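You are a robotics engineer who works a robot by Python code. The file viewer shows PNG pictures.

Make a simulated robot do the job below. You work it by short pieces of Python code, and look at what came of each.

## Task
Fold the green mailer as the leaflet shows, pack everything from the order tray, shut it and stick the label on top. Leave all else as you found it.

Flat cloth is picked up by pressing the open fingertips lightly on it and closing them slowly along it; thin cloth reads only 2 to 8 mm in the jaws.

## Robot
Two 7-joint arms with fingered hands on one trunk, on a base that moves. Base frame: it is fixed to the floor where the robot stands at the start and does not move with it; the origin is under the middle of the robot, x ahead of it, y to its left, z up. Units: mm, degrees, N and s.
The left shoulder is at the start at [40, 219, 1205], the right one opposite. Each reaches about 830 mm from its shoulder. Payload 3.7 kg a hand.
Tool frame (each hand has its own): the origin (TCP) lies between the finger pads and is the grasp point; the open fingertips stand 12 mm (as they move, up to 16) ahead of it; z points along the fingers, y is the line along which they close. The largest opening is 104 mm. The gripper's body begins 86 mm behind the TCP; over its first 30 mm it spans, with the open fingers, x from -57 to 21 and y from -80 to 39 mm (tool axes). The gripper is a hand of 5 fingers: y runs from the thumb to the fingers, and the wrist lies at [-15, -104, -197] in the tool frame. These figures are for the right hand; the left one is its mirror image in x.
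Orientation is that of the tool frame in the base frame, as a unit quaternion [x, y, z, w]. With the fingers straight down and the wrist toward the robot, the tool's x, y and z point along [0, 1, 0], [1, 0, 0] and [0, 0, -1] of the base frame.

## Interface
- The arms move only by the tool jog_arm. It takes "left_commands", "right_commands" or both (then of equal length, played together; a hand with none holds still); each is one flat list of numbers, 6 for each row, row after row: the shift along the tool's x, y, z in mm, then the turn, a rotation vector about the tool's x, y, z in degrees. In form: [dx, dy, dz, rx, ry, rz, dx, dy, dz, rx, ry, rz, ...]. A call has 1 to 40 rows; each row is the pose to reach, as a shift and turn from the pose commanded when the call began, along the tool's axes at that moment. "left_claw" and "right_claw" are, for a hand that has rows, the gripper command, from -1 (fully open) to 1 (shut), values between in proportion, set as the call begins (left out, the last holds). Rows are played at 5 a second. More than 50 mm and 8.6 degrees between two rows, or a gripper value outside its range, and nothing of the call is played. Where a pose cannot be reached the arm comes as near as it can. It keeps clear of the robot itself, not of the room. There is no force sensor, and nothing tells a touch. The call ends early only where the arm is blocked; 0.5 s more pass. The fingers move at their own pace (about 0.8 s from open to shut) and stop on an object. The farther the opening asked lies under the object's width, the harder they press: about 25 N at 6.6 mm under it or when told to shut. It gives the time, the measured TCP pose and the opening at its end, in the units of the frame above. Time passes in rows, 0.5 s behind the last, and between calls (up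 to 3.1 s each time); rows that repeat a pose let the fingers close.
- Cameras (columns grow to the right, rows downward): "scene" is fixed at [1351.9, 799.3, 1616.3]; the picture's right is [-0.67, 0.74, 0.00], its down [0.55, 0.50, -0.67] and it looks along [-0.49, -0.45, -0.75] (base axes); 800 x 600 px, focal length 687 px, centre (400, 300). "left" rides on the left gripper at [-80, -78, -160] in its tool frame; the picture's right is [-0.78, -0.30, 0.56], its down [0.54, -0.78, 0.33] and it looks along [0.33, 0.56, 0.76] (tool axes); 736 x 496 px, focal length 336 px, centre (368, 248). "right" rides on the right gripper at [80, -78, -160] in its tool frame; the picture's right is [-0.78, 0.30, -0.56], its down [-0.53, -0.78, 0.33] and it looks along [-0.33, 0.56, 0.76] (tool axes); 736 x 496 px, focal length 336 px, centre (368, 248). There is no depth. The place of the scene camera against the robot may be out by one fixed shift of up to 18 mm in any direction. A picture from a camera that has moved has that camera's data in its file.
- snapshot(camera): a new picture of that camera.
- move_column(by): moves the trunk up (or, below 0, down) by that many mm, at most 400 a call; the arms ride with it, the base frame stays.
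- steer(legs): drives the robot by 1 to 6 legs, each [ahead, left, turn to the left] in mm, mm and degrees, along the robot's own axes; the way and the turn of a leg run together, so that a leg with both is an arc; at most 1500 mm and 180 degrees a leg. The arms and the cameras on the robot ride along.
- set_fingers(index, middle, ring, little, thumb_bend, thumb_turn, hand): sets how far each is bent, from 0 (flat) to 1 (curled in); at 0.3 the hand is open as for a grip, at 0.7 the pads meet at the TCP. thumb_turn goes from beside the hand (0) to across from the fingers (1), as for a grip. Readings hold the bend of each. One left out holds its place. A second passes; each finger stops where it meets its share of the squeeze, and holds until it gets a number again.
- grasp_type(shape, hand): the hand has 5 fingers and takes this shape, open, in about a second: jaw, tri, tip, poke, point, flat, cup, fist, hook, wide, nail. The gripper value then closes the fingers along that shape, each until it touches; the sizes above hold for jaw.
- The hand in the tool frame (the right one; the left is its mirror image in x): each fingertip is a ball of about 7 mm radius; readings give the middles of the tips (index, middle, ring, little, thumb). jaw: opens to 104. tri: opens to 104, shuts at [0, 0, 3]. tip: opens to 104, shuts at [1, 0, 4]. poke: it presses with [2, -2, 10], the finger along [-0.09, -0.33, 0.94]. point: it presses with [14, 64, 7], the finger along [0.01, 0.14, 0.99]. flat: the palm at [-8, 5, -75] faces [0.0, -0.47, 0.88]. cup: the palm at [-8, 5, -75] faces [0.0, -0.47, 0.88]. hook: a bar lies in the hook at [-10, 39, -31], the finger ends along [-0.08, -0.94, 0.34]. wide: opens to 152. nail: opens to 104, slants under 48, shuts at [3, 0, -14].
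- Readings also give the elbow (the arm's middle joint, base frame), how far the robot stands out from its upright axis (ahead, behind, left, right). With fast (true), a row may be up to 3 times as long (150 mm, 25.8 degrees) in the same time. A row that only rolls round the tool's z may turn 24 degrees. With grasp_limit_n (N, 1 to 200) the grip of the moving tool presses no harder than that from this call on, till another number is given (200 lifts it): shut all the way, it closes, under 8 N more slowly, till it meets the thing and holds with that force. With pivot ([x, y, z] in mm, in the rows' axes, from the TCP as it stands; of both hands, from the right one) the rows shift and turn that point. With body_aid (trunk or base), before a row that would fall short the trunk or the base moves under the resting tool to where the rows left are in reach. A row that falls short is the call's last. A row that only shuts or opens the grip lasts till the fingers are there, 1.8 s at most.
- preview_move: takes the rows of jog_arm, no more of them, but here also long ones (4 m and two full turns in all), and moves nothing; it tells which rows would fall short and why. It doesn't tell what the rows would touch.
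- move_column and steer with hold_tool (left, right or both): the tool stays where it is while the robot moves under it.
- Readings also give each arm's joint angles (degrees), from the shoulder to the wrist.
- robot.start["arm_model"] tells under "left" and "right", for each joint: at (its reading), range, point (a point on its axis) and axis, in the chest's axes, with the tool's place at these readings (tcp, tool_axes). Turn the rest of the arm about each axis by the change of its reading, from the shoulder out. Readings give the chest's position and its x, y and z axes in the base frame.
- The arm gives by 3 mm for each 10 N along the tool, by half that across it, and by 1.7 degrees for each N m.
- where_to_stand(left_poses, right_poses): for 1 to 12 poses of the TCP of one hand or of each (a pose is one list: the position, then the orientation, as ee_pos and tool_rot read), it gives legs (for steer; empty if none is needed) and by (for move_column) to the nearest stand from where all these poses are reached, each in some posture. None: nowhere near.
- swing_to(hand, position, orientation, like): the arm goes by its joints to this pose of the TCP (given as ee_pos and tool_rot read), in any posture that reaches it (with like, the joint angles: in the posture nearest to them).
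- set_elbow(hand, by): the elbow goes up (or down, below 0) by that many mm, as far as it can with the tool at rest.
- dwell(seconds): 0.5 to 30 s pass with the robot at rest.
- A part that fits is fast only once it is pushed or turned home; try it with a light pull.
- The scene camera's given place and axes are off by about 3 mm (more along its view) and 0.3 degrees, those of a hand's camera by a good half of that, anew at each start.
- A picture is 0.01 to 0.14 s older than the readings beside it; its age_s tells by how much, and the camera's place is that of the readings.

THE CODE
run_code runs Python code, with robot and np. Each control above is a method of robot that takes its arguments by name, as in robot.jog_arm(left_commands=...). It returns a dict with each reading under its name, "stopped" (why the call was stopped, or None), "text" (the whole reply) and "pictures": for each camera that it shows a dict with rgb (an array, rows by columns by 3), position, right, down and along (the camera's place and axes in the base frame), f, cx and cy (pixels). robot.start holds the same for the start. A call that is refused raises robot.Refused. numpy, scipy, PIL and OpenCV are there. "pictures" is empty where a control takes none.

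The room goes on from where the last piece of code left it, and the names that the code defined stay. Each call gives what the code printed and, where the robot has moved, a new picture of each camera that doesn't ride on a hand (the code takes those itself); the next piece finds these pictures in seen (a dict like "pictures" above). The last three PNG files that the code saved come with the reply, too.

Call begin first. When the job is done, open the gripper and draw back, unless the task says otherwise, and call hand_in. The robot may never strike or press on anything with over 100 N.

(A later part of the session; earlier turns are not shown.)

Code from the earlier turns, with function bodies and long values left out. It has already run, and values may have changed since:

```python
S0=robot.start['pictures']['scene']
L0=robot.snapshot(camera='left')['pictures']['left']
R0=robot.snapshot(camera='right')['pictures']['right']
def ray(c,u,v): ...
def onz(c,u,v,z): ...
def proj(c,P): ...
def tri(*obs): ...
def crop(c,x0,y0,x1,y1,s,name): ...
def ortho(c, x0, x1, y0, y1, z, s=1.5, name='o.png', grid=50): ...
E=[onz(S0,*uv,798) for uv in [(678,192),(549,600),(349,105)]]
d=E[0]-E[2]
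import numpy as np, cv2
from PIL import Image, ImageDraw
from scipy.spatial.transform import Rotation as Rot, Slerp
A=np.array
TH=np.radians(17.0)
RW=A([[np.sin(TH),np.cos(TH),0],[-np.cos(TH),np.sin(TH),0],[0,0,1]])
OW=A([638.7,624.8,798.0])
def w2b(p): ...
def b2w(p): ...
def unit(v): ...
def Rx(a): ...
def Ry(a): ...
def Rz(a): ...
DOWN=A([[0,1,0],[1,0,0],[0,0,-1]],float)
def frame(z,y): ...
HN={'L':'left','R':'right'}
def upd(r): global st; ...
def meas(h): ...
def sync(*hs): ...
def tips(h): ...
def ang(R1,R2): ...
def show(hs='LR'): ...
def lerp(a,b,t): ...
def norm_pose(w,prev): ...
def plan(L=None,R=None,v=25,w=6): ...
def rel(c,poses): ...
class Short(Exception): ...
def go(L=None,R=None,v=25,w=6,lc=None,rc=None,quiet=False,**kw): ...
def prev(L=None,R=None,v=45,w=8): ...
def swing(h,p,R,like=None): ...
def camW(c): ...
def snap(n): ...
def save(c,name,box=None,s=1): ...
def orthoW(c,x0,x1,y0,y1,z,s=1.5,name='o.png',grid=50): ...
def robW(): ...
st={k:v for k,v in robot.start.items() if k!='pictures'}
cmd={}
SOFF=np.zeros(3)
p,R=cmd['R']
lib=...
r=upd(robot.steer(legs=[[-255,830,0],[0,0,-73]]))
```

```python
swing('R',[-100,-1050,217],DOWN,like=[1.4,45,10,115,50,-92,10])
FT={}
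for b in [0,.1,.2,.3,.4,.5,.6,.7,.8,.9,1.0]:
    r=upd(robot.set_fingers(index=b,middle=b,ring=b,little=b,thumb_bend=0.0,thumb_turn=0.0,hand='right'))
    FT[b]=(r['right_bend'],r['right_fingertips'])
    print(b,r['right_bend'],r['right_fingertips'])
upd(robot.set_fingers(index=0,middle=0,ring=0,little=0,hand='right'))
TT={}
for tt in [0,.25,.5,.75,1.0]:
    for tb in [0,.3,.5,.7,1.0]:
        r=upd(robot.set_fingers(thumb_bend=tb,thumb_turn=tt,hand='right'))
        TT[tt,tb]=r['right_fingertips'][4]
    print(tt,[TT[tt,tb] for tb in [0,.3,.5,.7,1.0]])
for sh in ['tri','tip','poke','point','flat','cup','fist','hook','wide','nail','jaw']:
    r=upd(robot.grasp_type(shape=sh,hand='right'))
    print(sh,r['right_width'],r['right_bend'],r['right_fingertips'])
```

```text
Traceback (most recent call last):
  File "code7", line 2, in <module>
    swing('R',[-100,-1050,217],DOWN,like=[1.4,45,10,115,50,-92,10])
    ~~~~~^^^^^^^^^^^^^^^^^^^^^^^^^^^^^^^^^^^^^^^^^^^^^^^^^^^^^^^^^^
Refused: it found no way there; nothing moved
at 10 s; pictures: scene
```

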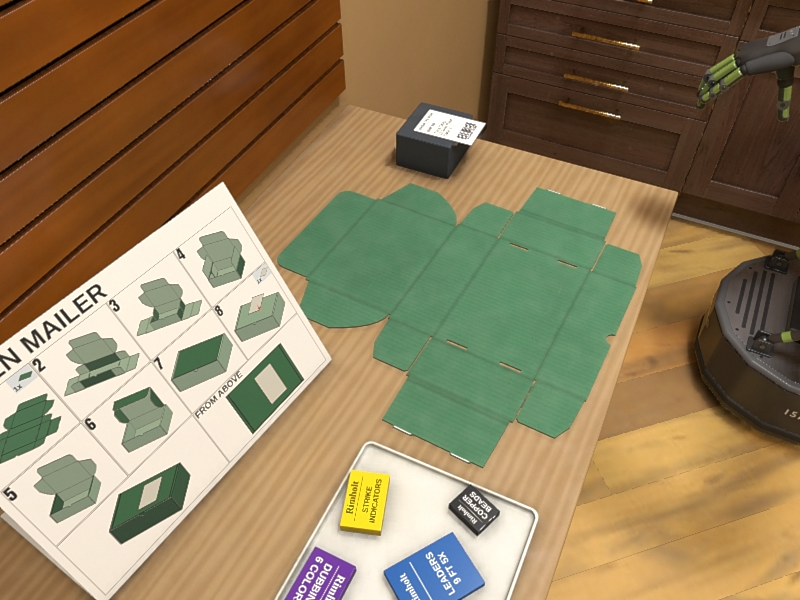

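```python
go(R=[[-90,-800,110],([-50,-1000,150],DOWN),[-50,-1100,217]],v=40)
FT={}
for b in [0,.1,.2,.3,.4,.5,.6,.7,.8,.9,1.0]:
    r=upd(robot.set_fingers(index=b,middle=b,ring=b,little=b,thumb_bend=0.0,thumb_turn=0.0,hand='right'))
    FT[b]=(r['right_bend'],r['right_fingertips'])
    print(b,r['right_bend'],r['right_fingertips'])
upd(robot.set_fingers(index=0,middle=0,ring=0,little=0,hand='right'))
TT={}
for tt in [0,.25,.5,.75,1.0]:
    for tb in [0,.3,.5,.7,1.0]:
        r=upd(robot.set_fingers(thumb_bend=tb,thumb_turn=tt,hand='right'))
        TT[tt,tb]=r['right_fingertips'][4]
    print(tt,[TT[tt,tb] for tb in [0,.3,.5,.7,1.0]])
for sh in ['tri','tip','poke','point','flat','cup','fist','hook','wide','nail','jaw']:
    r=upd(robot.grasp_type(shape=sh,hand='right'))
    print(sh,r['right_width'],r['right_bend'],r['right_fingertips'])
```

```text
R p [  -53.  -1096.5   216.9] err [-3.   3.5 -0.1] 0.2deg w 103.8 q [22, 54, -3, 133, 52, -98, 34]
0 [0.11, 0.08, 0.0, 0.04, 0.04, 0.7] [[10.6, 83.8, -12.3], [-11.2, 96.1, -11.8], [-32.6, 96.9, -22.8], [-53.0, 74.3, -34.4], [43.7, -77.9, -14.3]]
0.1 [0.11, 0.1, 0.1, 0.1, 0.06, 0.42] [[9.6, 85.1, -13.0], [-9.1, 92.6, -7.8], [-30.7, 86.7, -13.2], [-50.3, 71.3, -30.5], [81.1, -70.2, -39.4]]
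0.2 [0.2, 0.2, 0.2, 0.19, 0.0, 0.09] [[8.1, 73.4, -4.2], [-10.8, 76.2, 1.1], [-29.0, 74.4, -5.9], [-46.9, 64.9, -23.8], [104.9, -50.0, -80.6]]
0.3 [0.31, 0.3, 0.3, 0.29, 0.02, 0.0] [[6.2, 56.4, 4.2], [-10.4, 59.5, 4.6], [-27.7, 60.1, 0.1], [-43.4, 57.3, -18.6], [107.2, -46.0, -90.0]]
0.4 [0.4, 0.4, 0.4, 0.39, 0.02, 0.0] [[5.8, 46.1, 4.0], [-11.6, 46.1, 4.1], [-28.5, 45.8, 0.2], [-42.6, 48.4, -14.9], [107.2, -46.0, -90.0]]
0.5 [0.5, 0.5, 0.5, 0.4, 0.02, 0.0] [[6.4, 33.6, 3.1], [-11.3, 32.6, 4.1], [-27.6, 34.4, 0.0], [-45.4, 45.9, -13.9], [107.2, -46.0, -90.0]]
0.6 [0.6, 0.6, 0.6, 0.46, 0.02, 0.0] [[5.7, 20.0, 3.5], [-11.5, 19.9, 4.2], [-27.8, 21.2, 0.3], [-44.8, 37.9, -11.8], [106.8, -46.1, -89.3]]
0.7 [0.69, 0.7, 0.7, 0.56, 0.02, 0.0] [[6.0, 6.8, 3.9], [-10.6, 7.2, 4.1], [-27.1, 9.0, 0.1], [-40.3, 23.1, -8.8], [106.8, -46.1, -89.3]]
0.8 [0.75, 0.79, 0.79, 0.6, 0.02, 0.0] [[5.3, -5.7, -4.4], [-10.3, -9.2, -13.4], [-25.0, -11.1, -18.5], [-40.6, 17.5, -9.2], [106.8, -46.1, -89.3]]
0.9 [0.83, 0.89, 0.89, 0.69, 0.02, 0.0] [[4.9, -15.8, -20.2], [-9.3, -15.2, -35.5], [-23.7, -17.0, -40.7], [-41.1, 6.8, -10.1], [106.8, -46.1, -89.3]]
1.0 [0.9, 0.98, 0.99, 0.72, 0.02, 0.0] [[3.9, -17.0, -39.4], [-9.3, -9.3, -54.7], [-25.2, -11.0, -60.5], [-39.2, -0.5, -12.0], [106.8, -46.1, -89.3]]
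0 [[106.8, -46.1, -89.3], [107.8, -28.0, -80.3], [104.0, -12.9, -74.0], [95.2, 12.0, -67.3], [55.6, 42.2, -53.2]]
0.25 [[96.0, -54.9, -54.2], [96.2, -44.5, -47.3], [88.3, -21.1, -40.7], [79.8, 2.2, -34.3], [36.9, 39.6, -45.7]]
0.5 [[84.2, -57.0, -33.5], [70.5, -56.5, -20.5], [69.6, -45.3, -17.4], [62.4, -19.0, -11.4], [43.5, 22.6, -22.9]]
0.75 [[75.9, -66.6, -31.7], [39.1, -60.6, -4.5], [36.6, -50.2, -0.7], [32.2, -17.7, 2.5], [26.8, 33.1, -30.4]]
1.0 [[75.6, -55.9, -25.6], [10.0, -59.9, 2.5], [-2.1, -49.6, 3.9], [-2.4, -15.6, 4.5], [3.8, 14.0, -3.2]]
tri 98.2 [0.29, 0.3, 0.92, 0.92, 0.32, 0.96] [[9.3, 60.1, 1.6], [-8.8, 60.5, 3.1], [-24.7, -6.5, -50.9], [-38.1, -8.0, -54.8], [1.5, -54.5, 2.1]]
tip 93.0 [0.3, 0.9, 0.95, 0.96, 0.34, 0.98] [[-0.3, 59.1, 1.9], [-8.8, -3.8, -43.1], [-26.4, -7.0, -55.3], [-36.5, -8.2, -60.9], [-0.2, -58.9, 0.5]]
poke 0.1 [0.67, 0.9, 0.93, 0.92, 1.0, 0.95] [[0.4, 6.0, 4.8], [-9.3, -3.4, -42.1], [-24.3, -6.7, -51.0], [-37.1, -8.5, -56.4], [10.4, 1.3, -38.6]]
point 0.1 [0.28, 0.97, 0.97, 0.96, 1.0, 0.58] [[14.0, 64.7, -1.5], [-9.2, -8.1, -51.6], [-24.9, -9.9, -58.4], [-37.5, -10.8, -62.2], [19.1, 32.7, -27.8]]
flat 96.2 [0.02, 0.06, 0.09, 0.11, 0.34, 0.16] [[11.3, 92.9, -21.1], [-11.2, 97.9, -11.5], [-32.0, 88.2, -14.9], [-56.1, 69.3, -28.8], [38.6, 56.9, -47.6]]
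cup 58.9 [0.0, 0.0, 0.0, 0.0, 0.33, 0.17] [[19.4, 99.4, -28.3], [-8.9, 109.1, -23.9], [-37.7, 96.0, -24.3], [-62.5, 74.9, -37.3], [52.4, 43.4, -35.1]]
fist 0.0 [0.97, 0.98, 0.98, 0.96, 0.88, 0.66] [[5.6, -6.1, -54.3], [-9.1, -6.8, -55.4], [-25.2, -10.2, -58.8], [-37.9, -11.7, -61.6], [19.2, 21.1, -19.9]]
hook 40.0 [0.59, 0.52, 0.54, 0.62, 0.34, 0.17] [[8.4, 33.3, -15.8], [-9.3, 36.8, -9.7], [-27.6, 34.1, -13.1], [-47.6, 25.2, -27.4], [49.9, 49.0, -41.2]]
wide 129.5 [0.15, 0.2, 0.16, 0.02, 0.0, 0.76] [[6.7, 81.0, -14.2], [-11.0, 76.7, -12.0], [-27.0, 79.3, -14.2], [-46.3, 75.3, -35.3], [11.0, -76.4, -8.2]]
nail 104.0 [0.3, 0.91, 0.92, 0.92, 0.28, 0.97] [[-0.7, 59.1, 2.0], [-8.5, -2.9, -43.6], [-25.7, -7.2, -50.4], [-37.3, -8.0, -55.0], [0.7, -60.2, 0.4]]
jaw 95.7 [0.3, 0.36, 0.35, 0.41, 0.3, 1.0] [[6.3, 58.3, 2.9], [-10.8, 52.1, 3.0], [-24.8, 52.8, 0.7], [-42.5, 47.1, -15.0], [0.4, -59.1, 2.5]]
at 70 s; pictures: scene
```

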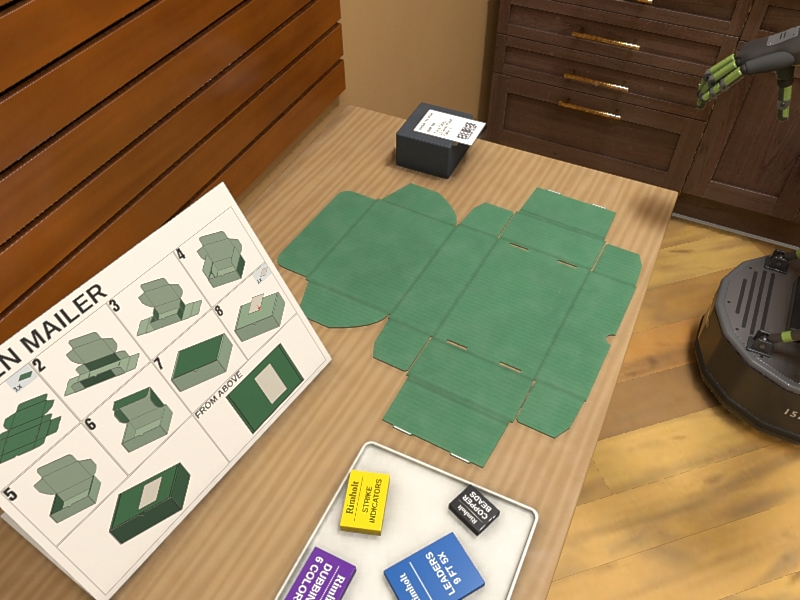

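```python
lib2=r'''
from scipy.optimize import least_squares
AM=robot.start['arm_model']
def fk_chest(h,q,full=False):
    m=AM[HN[h]]; T=np.eye(3); t=np.zeros(3); pts=[]
    for i in range(7):
        a=unit(m['axis'][i]); p=A(m['point'][i]); pts.append(T@p+t)
        Ri=Rot.from_rotvec(a*np.radians(q[i]-m['at'][i])).as_matrix()
        t=t+T@(p-Ri@p); T=T@Ri
    P=T@A(m['tcp'])+t; Rm=T@A(m['tool_axes']).T
    return (P,Rm,pts) if full else (P,Rm)
def chestW():
    return b2w(st['chest position']), RW.T@A(st['chest axes']).T
def fk(h,q,ch=None):
    c,C=ch or chestW(); P,Rm,pts=fk_chest(h,q,True); return C@P+c,C@Rm,[C@p+c for p in pts]
def ik(h,p,R,q0=None,ch=None):
    rg=A(AM[HN[h]]['range']); q0=A(q0 if q0 is not None else st[HN[h]+'_joint angles'],float)
    q0=np.clip(q0,rg[:,0]+3,rg[:,1]-3); mid=rg.mean(1); hw=(rg[:,1]-rg[:,0])/2
    def f(q):
        P,Rm,_=fk(h,q,ch)
        return np.r_[P-A(p),Rot.from_matrix(Rm.T@R).as_rotvec()*300,((q-mid)/hw)**3*1.0,(q-q0)*0.002]
    s=least_squares(f,q0,bounds=(rg[:,0]+2,rg[:,1]-2),max_nfev=60)
    return s.x,float(np.linalg.norm(f(s.x)[:6]))
def drive(x,y,hd=0,**kw):
    p,h=robW(); d=Rz(-h)[:2,:2]@(A([x,y])-p)
    r=upd(robot.steer(legs=[[float(d[0]),float(d[1]),float(hd-h)]],**kw)); print('drive',r['stopped'],np.round(robW()[0],1),round(robW()[1],1)); sync(); return r
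def fingers(h,**kw): return upd(robot.set_fingers(hand=HN[h],**kw))
def shape(h,s): return upd(robot.grasp_type(hand=HN[h],shape=s))
def dwell(s): return upd(robot.dwell(seconds=s))
CAMP={'L':A([-80,-78,-160.]),'R':A([80,-78,-160.])}
CAMR={'L':A([[-.7775,-.2956,.5551],[.5335,-.7774,.3333],[.333,.5553,.7621]]).T,'R':A([[-.7754,.2968,-.5574],[-.5353,-.7772,.331],[-.3349,.555,.7615]]).T}
def lookpose(h,cpos,target,up=(1,0,0)):
    al=unit(A(target,float)-A(cpos,float)); dn=-A(up,float); dn=unit(dn-al*(dn@al)); rt=np.cross(dn,al)
    R=np.stack([rt,dn,al],1)@np.linalg.inv(CAMR[h]); R=Rot.from_matrix(R).as_matrix()
    return A(cpos,float)-R@CAMP[h],R
'''
exec(lib2)
for h in 'LR':
    P,Rm,_=fk(h,st[HN[h]+'_joint angles']); print(P-meas(h)[0],ang(Rm,meas(h)[1]))
p,h=robW(); upd(robot.steer(legs=[[0,0,-h]]))
drive(-400,0); show()
print(st['stands out'])
cL=snap('L');cR=snap('R');save(cL,'l.png');save(cR,'r.png')
```

```text
[ 0.03802348 -3.72461754  0.02957803] 0.13253526756481493
[ 0.26026722 -4.31212636  0.19291389] 0.15041615686301812
drive None [-402.8  -14.6] 0.2
L p [ -5.3 421.1 216.8] err [0. 0. 0.] 0.0deg w 103.6 q [1, 56, 28, 120, 60, -93, 10]
R p [   8.7 -310.8  216.7] err [0. 0. 0.] 0.0deg w 97.9 q [22, 54, -4, 133, 51, -99, 34]
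[485.0, 314.0, 556.0, 554.0]
at 78 s; pictures: scene, l.png, r.png
```

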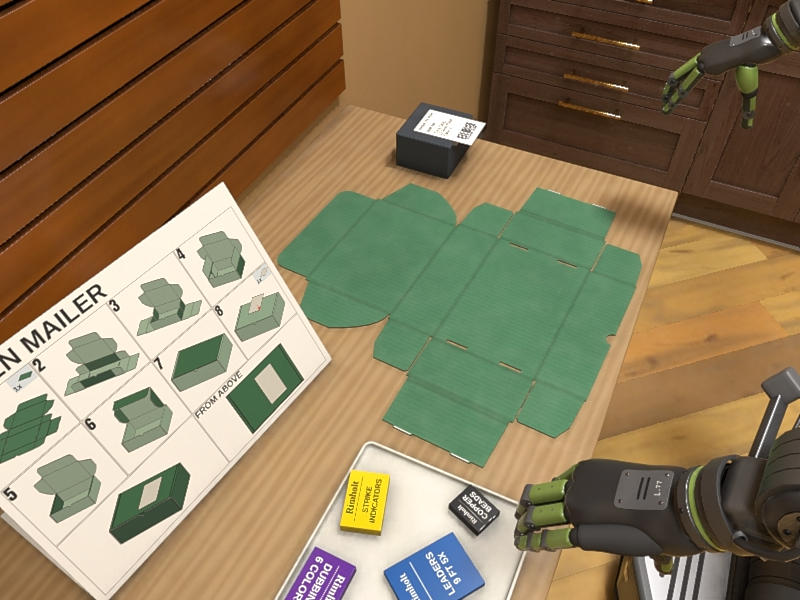

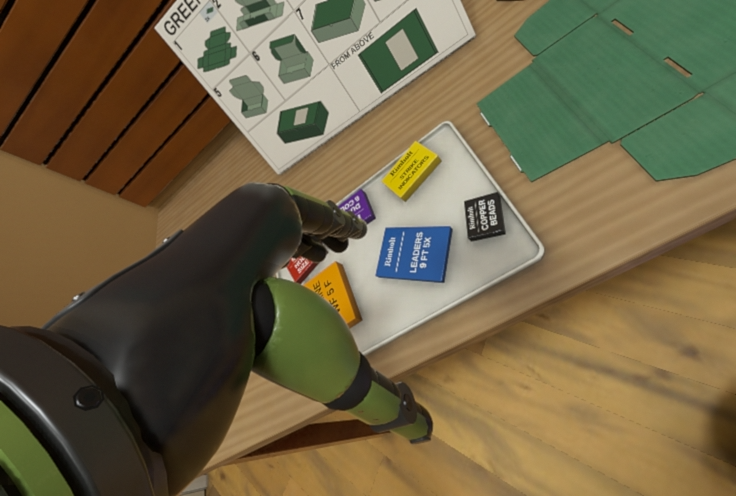

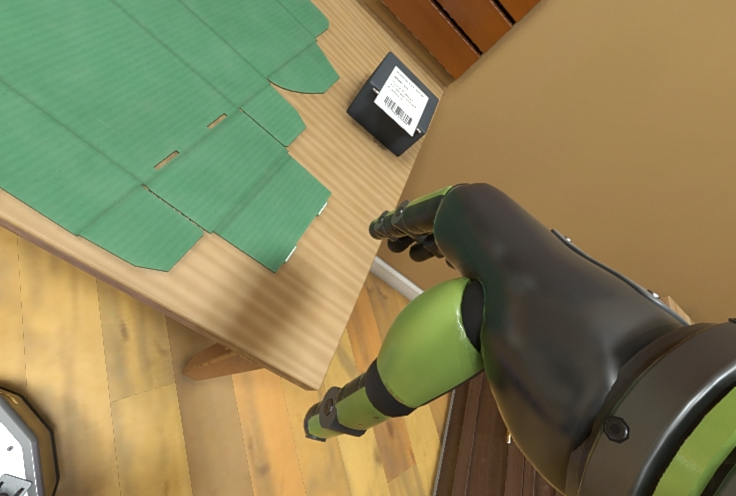

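```python
cL1,cR1=cL,cR
tL=([150,430,200],Rz(-10)@Ry(-25)@DOWN)
tR=([150,-130,220],Ry(0)@DOWN)
for h,t in (('L',tL),('R',tR)): print(ik(h,*t))
tL=lookpose('L',[40,430,330],[330,520,100],up=(0,0.5,1)); print(tL[0],ik('L',*tL))
tR=lookpose('R',[130,-110,400],[230,-110,0],up=(1,0.5,0)); print(tR[0],ik('R',*tR))
go(L=[tL],R=[tR],v=40,w=8)
cL2=snap('L');cR2=snap('R');save(cL2,'l.png',s=2);save(cR2,'r.png',s=2)
```

```text
(array([ 15.36857442,  49.6538995 ,   9.63008486,  94.74132681,  63.25891769, -55.2000665 , -14.31421235]), 0.006703563431199624)
(array([ 80.86120364,  34.71905547, -76.20312564, 101.6712902 ,  50.7204539 , -84.00233052,  64.58525106]), 0.005466944852533993)
[175.00067513 451.05246598 190.66008687] (array([ 11.09906476,  30.85106505,  20.87120987,  95.78385095,  36.90772227, -46.00864468,  57.33710628]), 0.00018700741632847256)
[ 144.44980071 -122.55750444  205.79003027] (array([ 79.73911512,  37.01742262, -74.07591598,  85.26494657,  81.97252774, -73.15218966,  51.66209596]), 0.0007139869896739009)
L p [173.8 451.5 189.4] err [-1.2  0.5 -1.3] 0.2deg w 103.7 q [16, 19, 31, 97, 34, -54, 44]
R p [ 144.7 -123.   206. ] err [ 0.2 -0.4  0.2] 0.3deg w 97.9 q [56, 22, -32, 86, 54, -99, 42]
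at 84 s; pictures: scene, l.png, r.png
```

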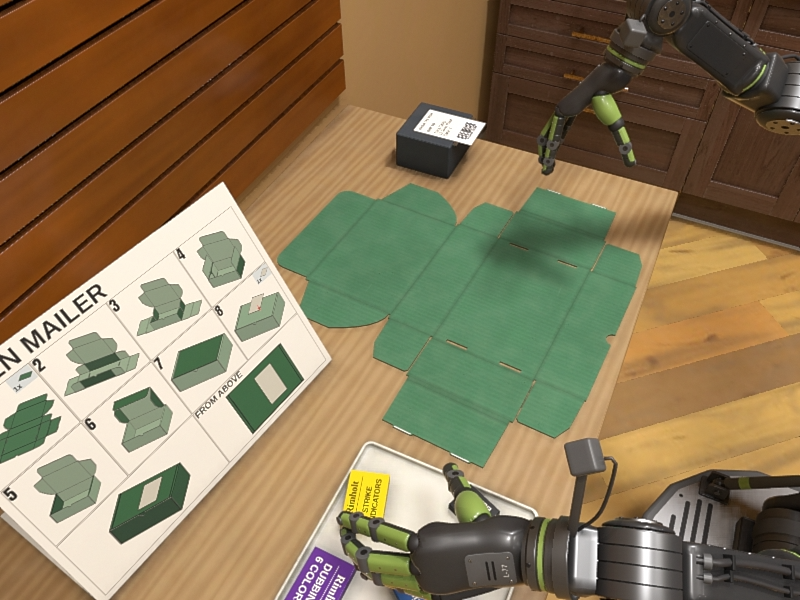

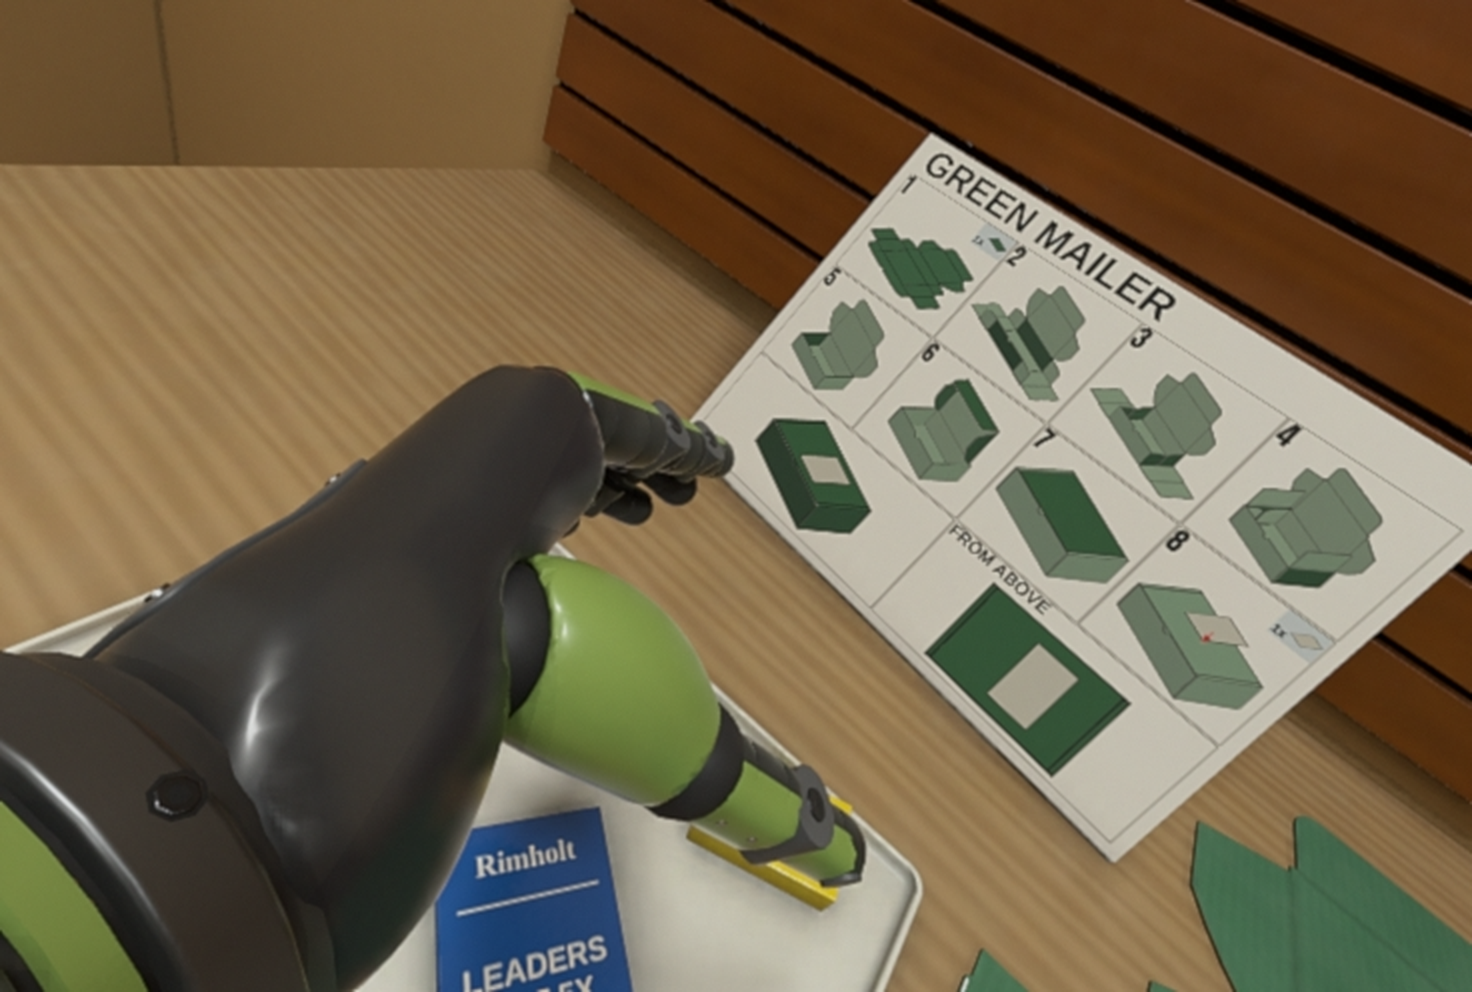

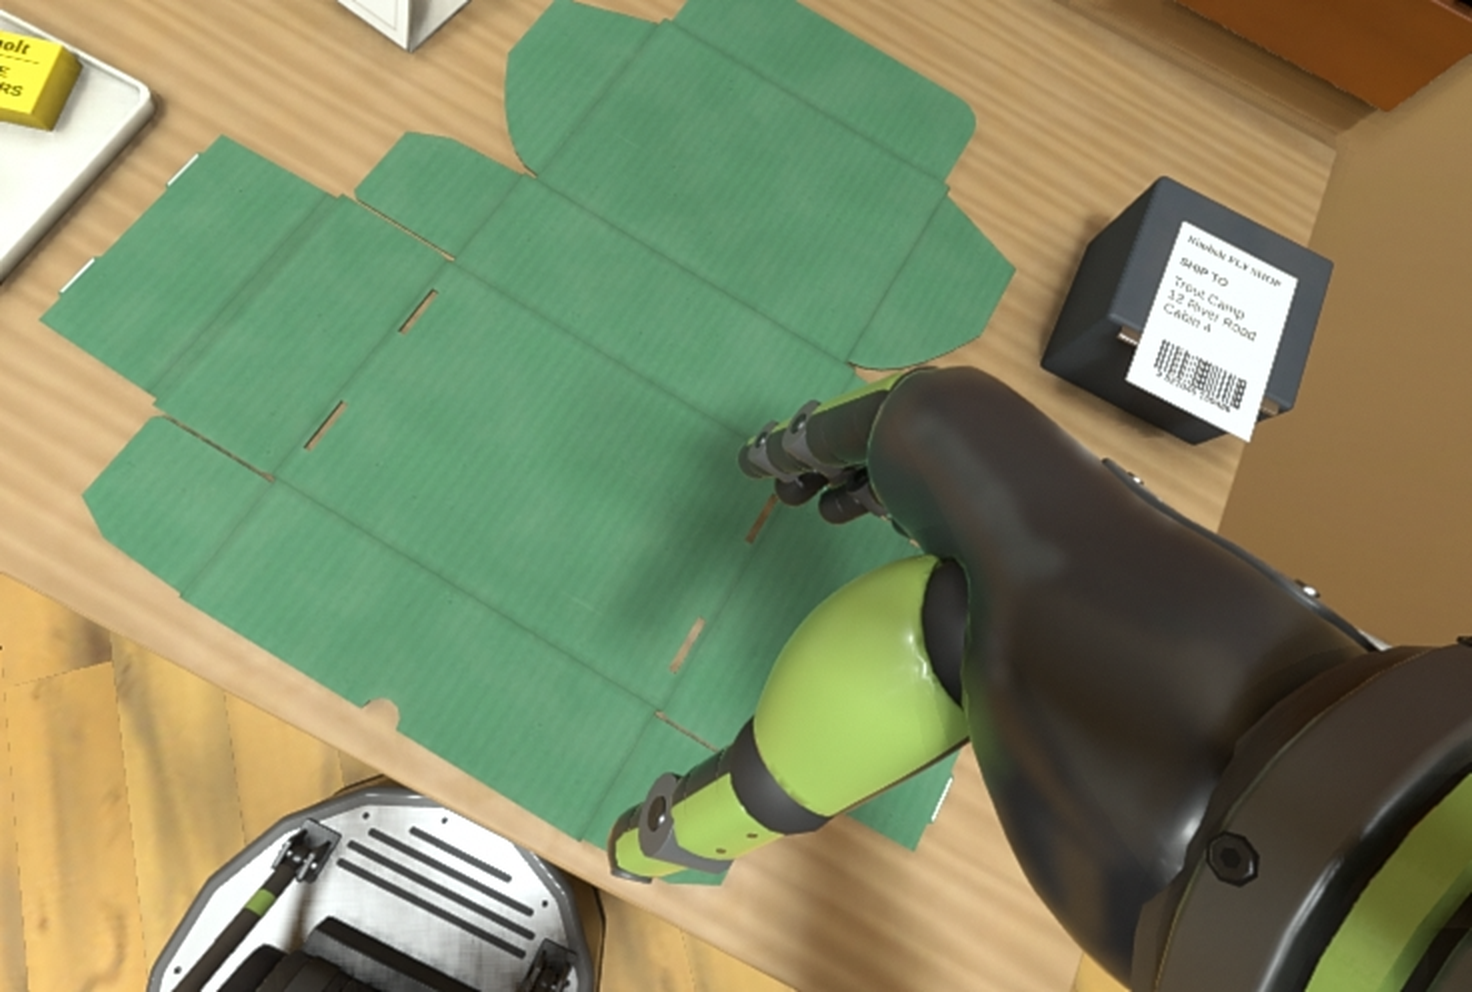

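```python
tL=lookpose('L',[130,470,290],[330,450,110],up=(0,0.5,1)); print(tL[0],ik('L',*tL))
```

```text
[252.03721062 434.49756114 141.91051334] (array([ 33.93945597,  31.13744542,  14.65314909,  57.41290494,  66.01108739, -50.9995016 ,  18.06967082]), 0.001464995370139251)
at 84 s; pictures: none, as the robot has not moved
```

```python
SW=camW(S0)
print(tri((SW,222.5,182),(cL2,736+14,240)))
print('leaf bottom right',tri((SW,331,359.5),(cL2,557.5,429.5),(cR2,205.5,25)))
print('leaf bottom left',tri((SW,104,602),(cL1,279,172)))
print('leaf top left',tri((cL2,466,66),(cL1,155,28)))
H=cv2.getPerspectiveTransform(np.float32([[458,89],[730,263],[554,421],[354,208]]),np.float32([[20,20],[1420,20],[1420,900],[20,900]]))
Image.fromarray(cv2.warpPerspective(np.ascontiguousarray(cL2['rgb']),H,(1440,920),flags=cv2.INTER_CUBIC)).save('a.png')
orthoW(cR2,-30,620,-400,400,1,1.8,'o.png')
```

```text
(array([535.5, 212.2, 273.2]), [4.0, 4.0])
leaf bottom right (array([398.3, 220. ,   4.8]), [5.5, 3.2, 2.7])
leaf bottom left (array([462.7, 633.8,   7.1]), [4.6, 4.6])
leaf top left (array([623.7, 617. , 267.9]), [1.0, 1.0])
at 84 s; pictures: a.png, o.png
```

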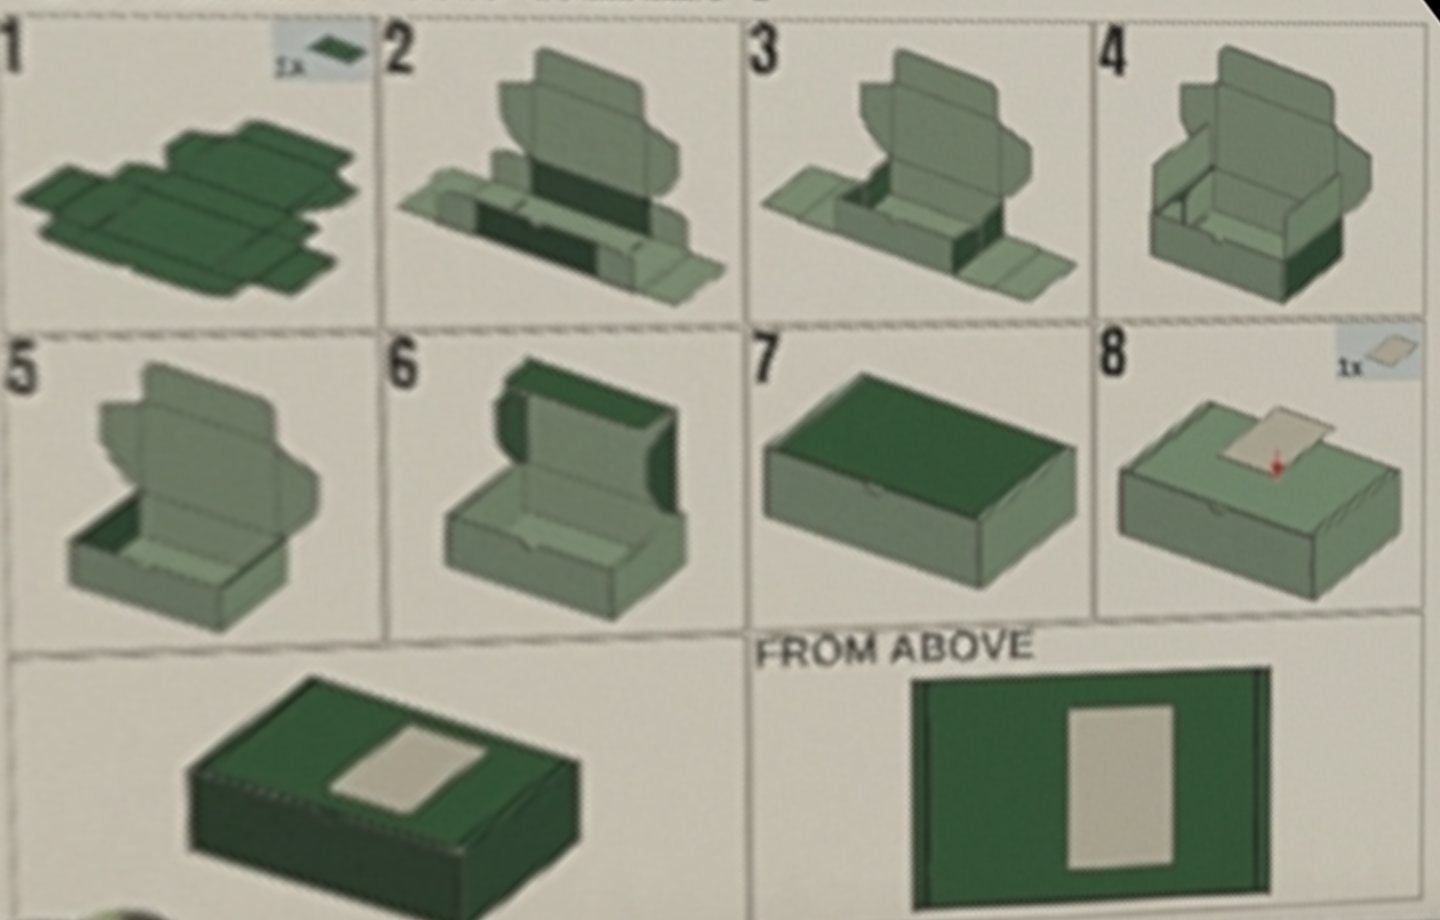

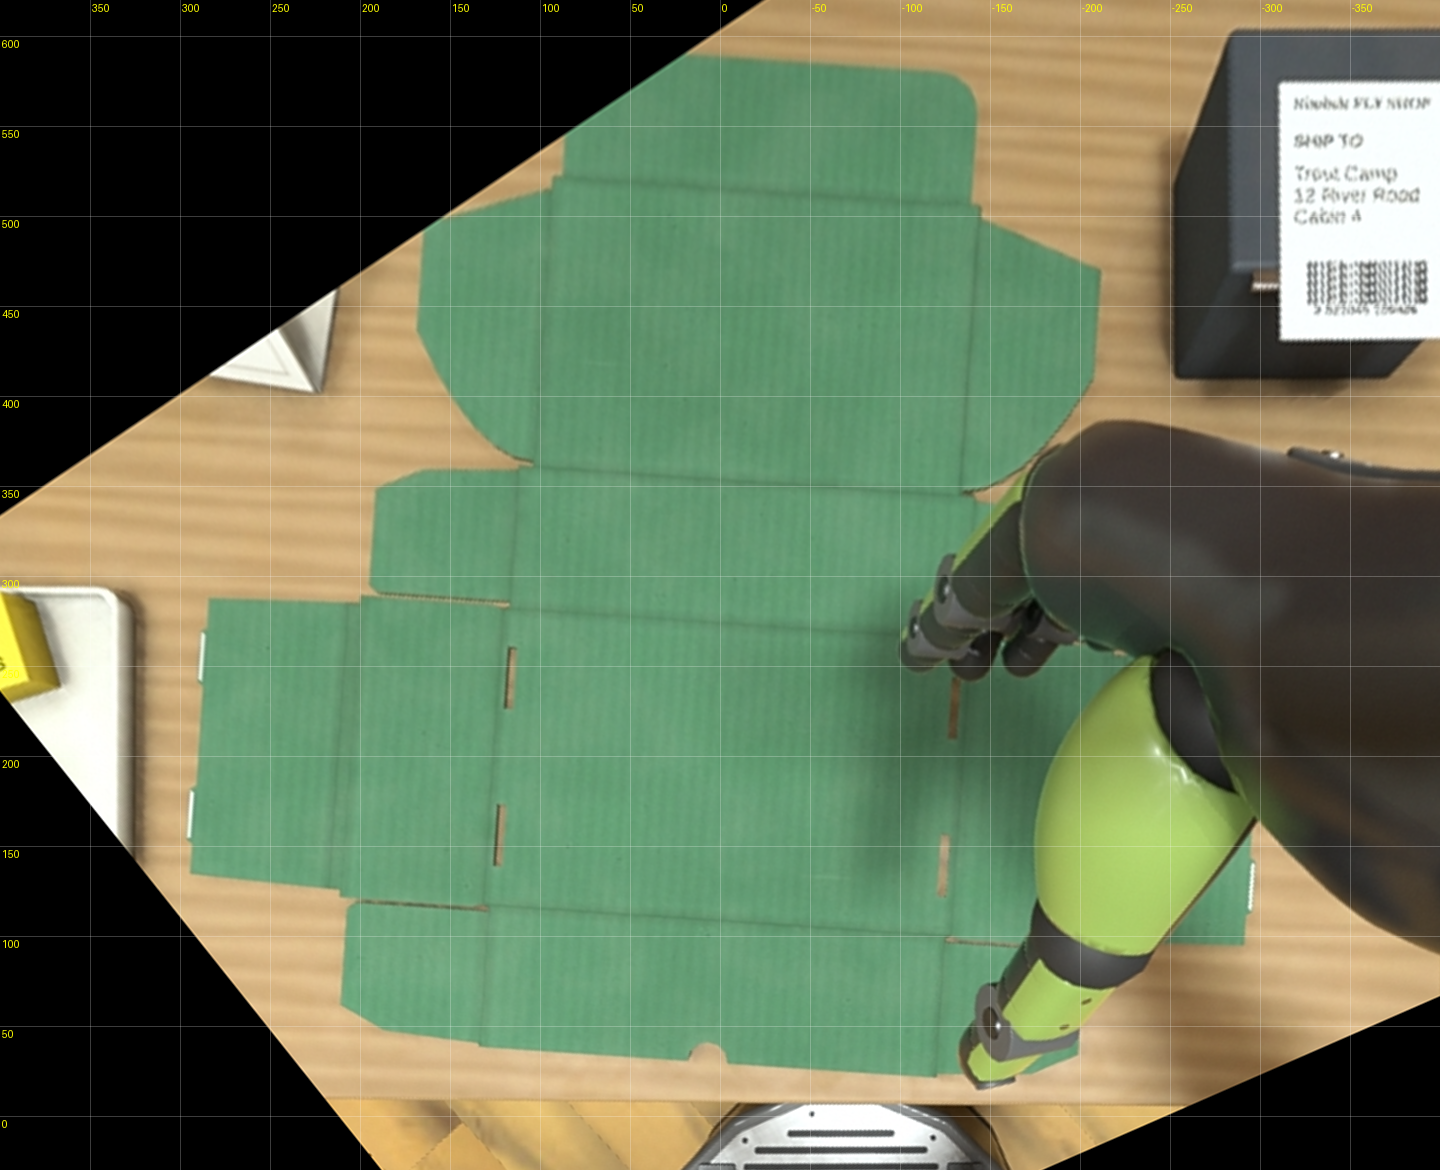

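```python
views=[('R',cR1),('R',cR2),('L',cL1),('L',camW(L0)),('S',SW)]
go(L=[([120,450,200],Rz(10)@Ry(10)@DOWN)],R=[([120,-260,150],Rz(20)@DOWN)],v=40,w=8)
a=snap('L');b=snap('R');views+=[('L',a),('R',b)];cTray=a;save(a,'l.png',s=1.5)
go(L=[([150,160,200],Ry(15)@DOWN)],R=[([120,-330,60],Rz(40)@Ry(-20)@DOWN)],v=40,w=8)
a=snap('L');b=snap('R');views+=[('L',a),('R',b)];save(b,'r.png',s=2)
go(L=[([100,200,60],Rz(-30)@Ry(-25)@DOWN)],R=[([200,-230,150],Rz(0)@Ry(0)@DOWN)],v=40,w=8)
a=snap('L');b=snap('R');views+=[('L',a),('R',b)];save(a,'l2.png',s=2)
```

```text
L p [118.3 453.6 201. ] err [-1.7  3.6  1. ] 0.3deg w 103.7 q [42, 48, -7, 85, 44, -97, 9]
R p [ 120.4 -259.1  149.4] err [ 0.4  0.9 -0.6] 0.3deg w 97.9 q [37, 46, -28, 107, 50, -78, 14]
L p [149.6 160.8 200.4] err [-0.4  0.8  0.4] 0.1deg w 103.7 q [55, 19, -29, 90, 33, -110, 29]
R p [ 121.5 -329.1   59.7] err [ 1.5  0.9 -0.3] 0.3deg w 97.9 q [14, 51, -16, 89, 90, -45, -47]
L p [ 97.2 201.9  57.9] err [-2.8  1.9 -2.1] 0.3deg w 103.7 q [5, 42, -17, 108, 50, -36, -9]
R p [ 199.9 -228.1  151.8] err [-0.1  1.9  1.8] 0.2deg w 97.9 q [48, 30, -34, 91, 31, -84, 30]
at 95 s; pictures: scene, l.png, r.png, l2.png
```

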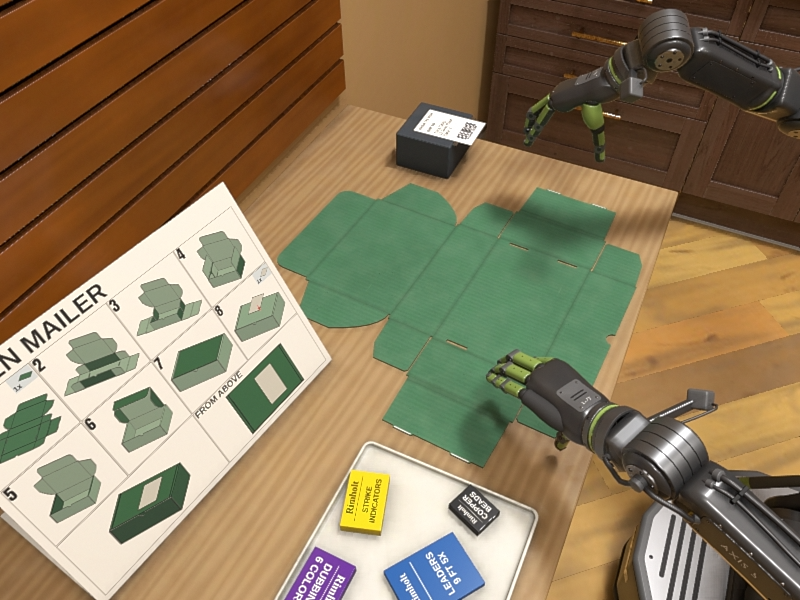

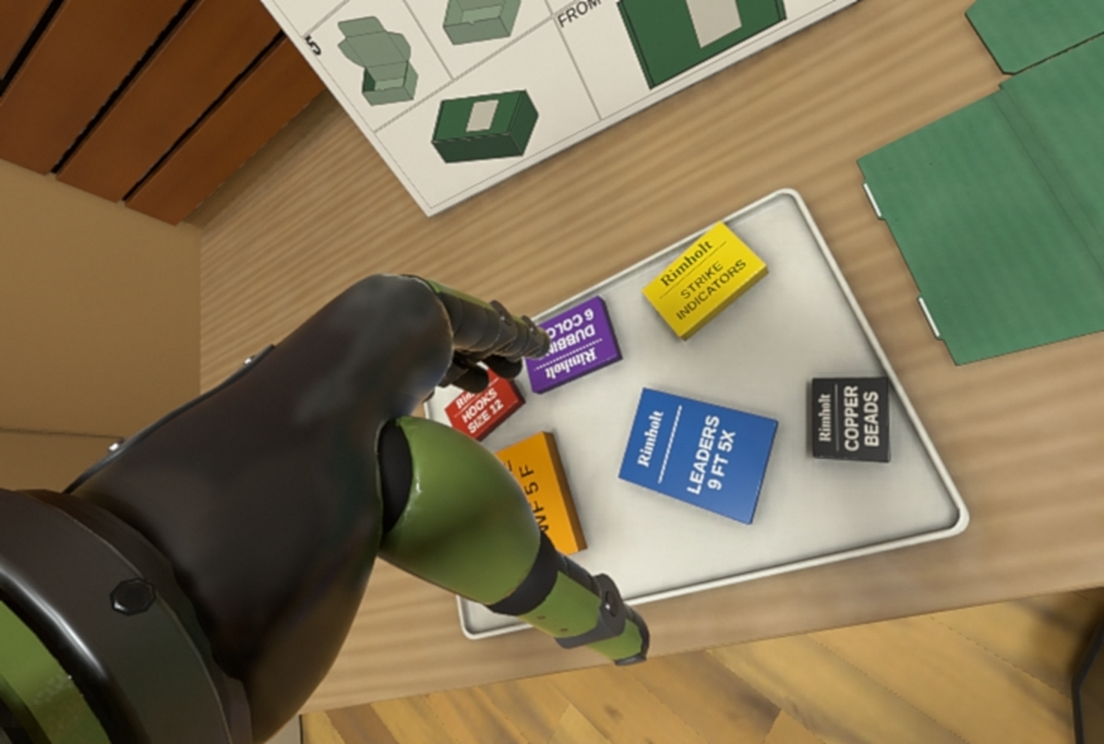

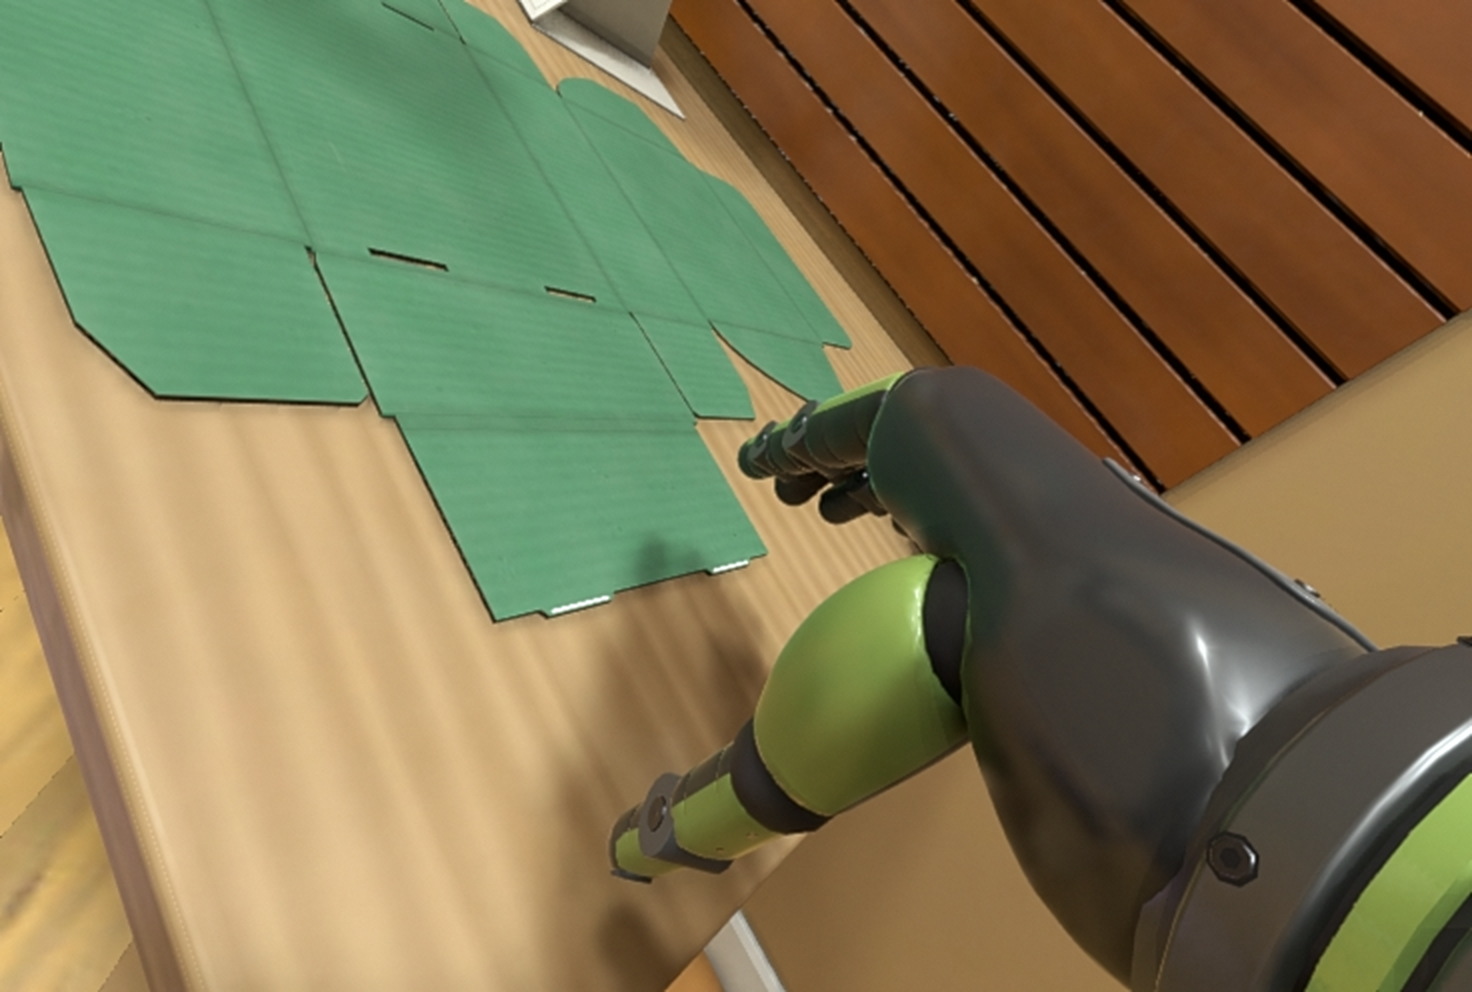

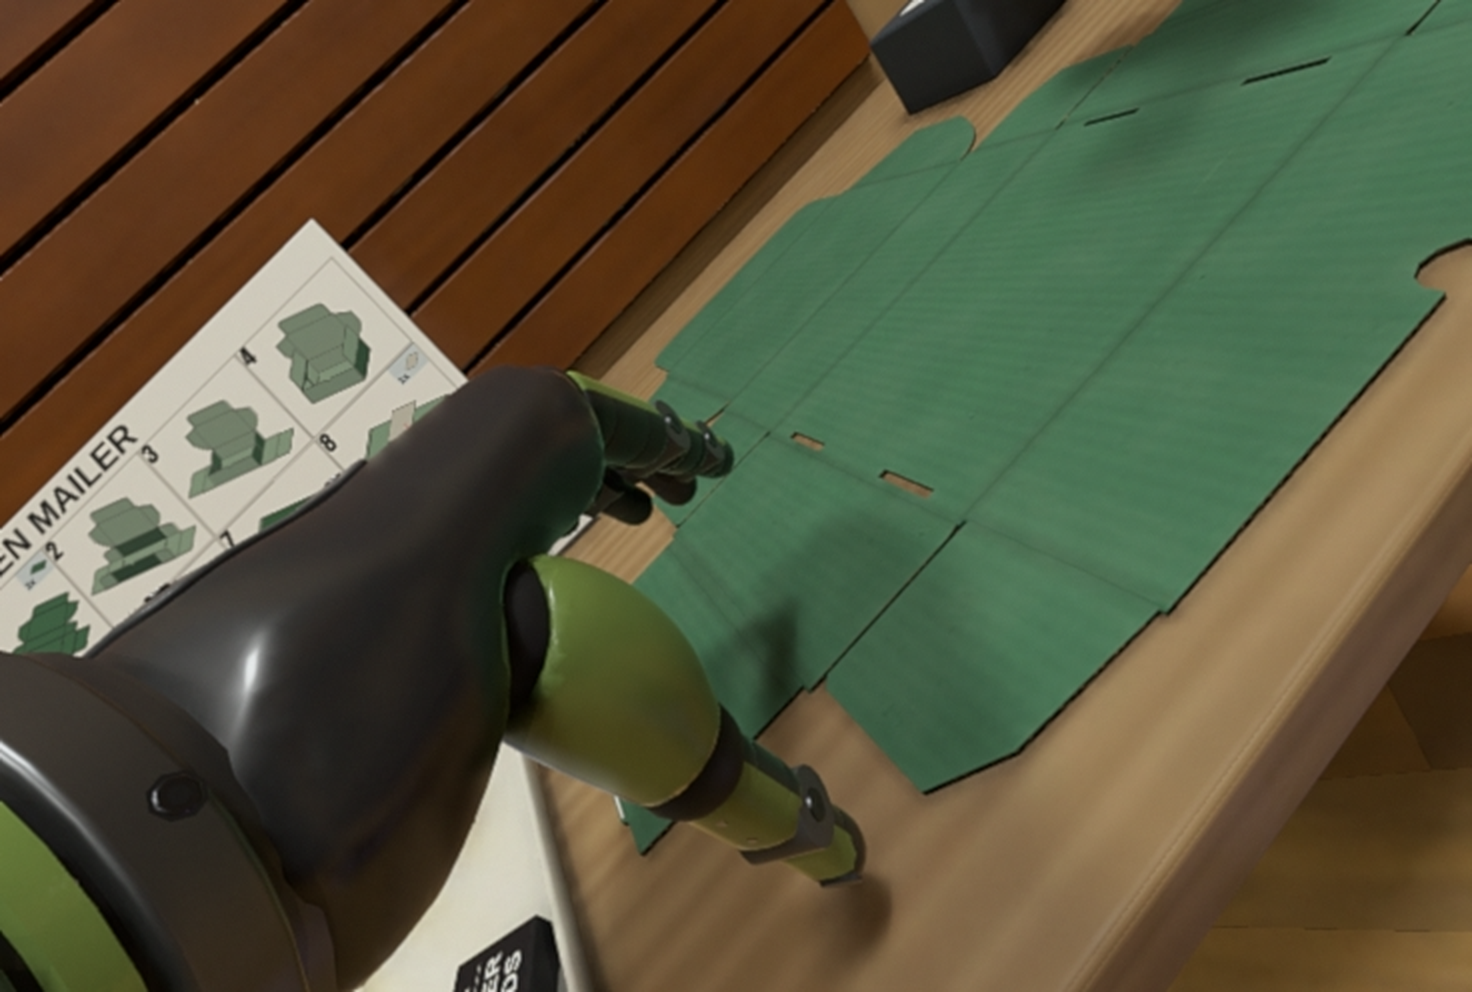

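```python
go(L=[([100,250,200],DOWN)],v=40,w=8)
def px2w(u,v): return (620-v/1.8,400-u/1.8)
feat=[px2w(*p) for p in [(208,598),(191,873),(376,488),(371,590),(341,1005),(511,677),(499,835),(944,866),(953,708),(707,1050),(1100,269),(553,182),(979,210),(417,330),(1245,944),(340,897),(480,1045),(937,1076),(530,463),(965,495),(965,85),(200,655),(191,812),(1250,887)]]
def patch(c,x,y,z,r,s=3):
    im=A(orthoW(c,x-r,x+r,y-r,y+r,z,s,None,0)).astype('f4')
    return (im[...,1]-im[...,0])/(im.sum(2)+30), im
obs=[]
for vi,(k,c) in enumerate(views):
    for fi,(x,y) in enumerate(feat):
        u,v=proj(c,[x,y,2]); 
        if not(15<u<c['cx']*2-15 and 15<v<c['cy']*2-15): continue
        T,_=patch(cR2,x,y,2,13 if fi not in(5,6,7,8) else 20); r=T.shape[0]/6
        I,raw=patch(c,x,y,2,r+12)
        m=cv2.matchTemplate(I,T,cv2.TM_CCOEFF_NORMED); _,mx,_,loc=cv2.minMaxLoc(m)
        if mx<0.86 or min(loc)==0 or max(loc)>=m.shape[0]-1: continue
        def sub(a,b,c_): return 0.5*(a-c_)/(a-2*b+c_)
        j,i=loc; jj=j+sub(*m[i,j-1:j+2]); ii=i+sub(*m[i-1:i+2,j])
        P=[x-(ii-36)/3,y-(jj-36)/3,2]; obs.append((vi,fi,*proj(c,P)))
    print(vi,k,sum(o[0]==vi for o in obs),end='; ')
def corr(c,d):
    M=np.stack([c['right'],c['down'],c['along']],1); M2=M@Rot.from_rotvec(np.radians(d[3:6])).as_matrix()
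    return {**c,'position':c['position']+M@d[:3],'right':M2[:,0],'down':M2[:,1],'along':M2[:,2]}
nf=len(feat)
def res(x):
    D={'L':x[0:6],'R':x[6:12],'S':x[12:18]}; z=x[18]; F=x[19:].reshape(-1,2)
    cs=[corr(c,D[k]) for k,c in views]
    r=[proj(cs[vi],[*F[fi],z])-[u,v] for vi,fi,u,v in obs]
    return np.r_[np.ravel(r)/0.5,x[0:3]/1.5,x[3:6]/.2,x[6:9]/1.5,x[9:12]/.2,x[12:15]/10,x[15:18]/.3,(F-A(feat)).ravel()/30]
s=least_squares(res,np.r_[np.zeros(18),2,np.ravel(feat)],loss='soft_l1')
x=s.x;print();print(x[:18].reshape(3,6).round(2),'z',x[18]); rr=res(x)[:2*len(obs)].reshape(-1,2)*.5
for vi in range(len(views)): 
    e=[rr[i] for i,o in enumerate(obs) if o[0]==vi]
    if e: print(vi,np.mean(e,0).round(2),np.std(e,0).round(2))
CAL={'L':x[0:6],'R':x[6:12],'S':x[12:18]}
print(x[19:].reshape(-1,2).round(1).tolist())
```

```text
L p [ 98.8 251.7 200. ] err [-1.2  1.7  0. ] 0.3deg w 103.7 q [36, 38, -17, 116, 36, -100, 29]
0 R 8; 1 R 23; 2 L 10; 3 L 17; 4 S 23; 5 L 5; 6 R 8; 7 L 14; 8 R 8; 9 L 13; 10 R 6; 
[[-0.73 -0.96  2.42 -0.02  0.02  0.18]
 [-1.23  0.16  1.35  0.01  0.12 -0.01]
 [-1.03  3.25  7.21  0.54 -0.04  0.16]] z 4.814176090545484
0 [ 0.09 -1.13] [0.18 0.39]
1 [0.06 0.05] [0.34 0.22]
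2 [ 0.13 -0.14] [0.19 0.21]
3 [ 0.23 -0.03] [0.43 0.29]
4 [-0.01 -0.02] [0.29 0.24]
5 [-0.27 -0.02] [0.18 0.28]
6 [-0.88  0.65] [0.82 0.48]
7 [-0.48  0.41] [0.25 0.42]
8 [-0.11 -0.23] [0.55 0.5 ]
9 [ 0.18 -0.16] [0.48 0.51]
10 [0.6  0.03] [0.21 0.37]
[[285.7, 279.4], [134.9, 289.2], [346.4, 187.6], [290.3, 190.6], [62.7, 207.0], [242.7, 113.8], [156.0, 120.4], [139.2, -123.9], [225.7, -128.9], [38.0, 5.7], [466.7, -209.4], [514.6, 91.1], [499.6, -143.5], [433.0, 165.3], [96.1, -289.3], [121.9, 207.7], [40.8, 131.0], [24.0, -121.0], [360.3, 103.4], [342.7, -135.8], [568.0, -135.2], [254.8, 283.6], [168.7, 288.5], [127.8, -291.7]]
at 99 s; pictures: scene
```

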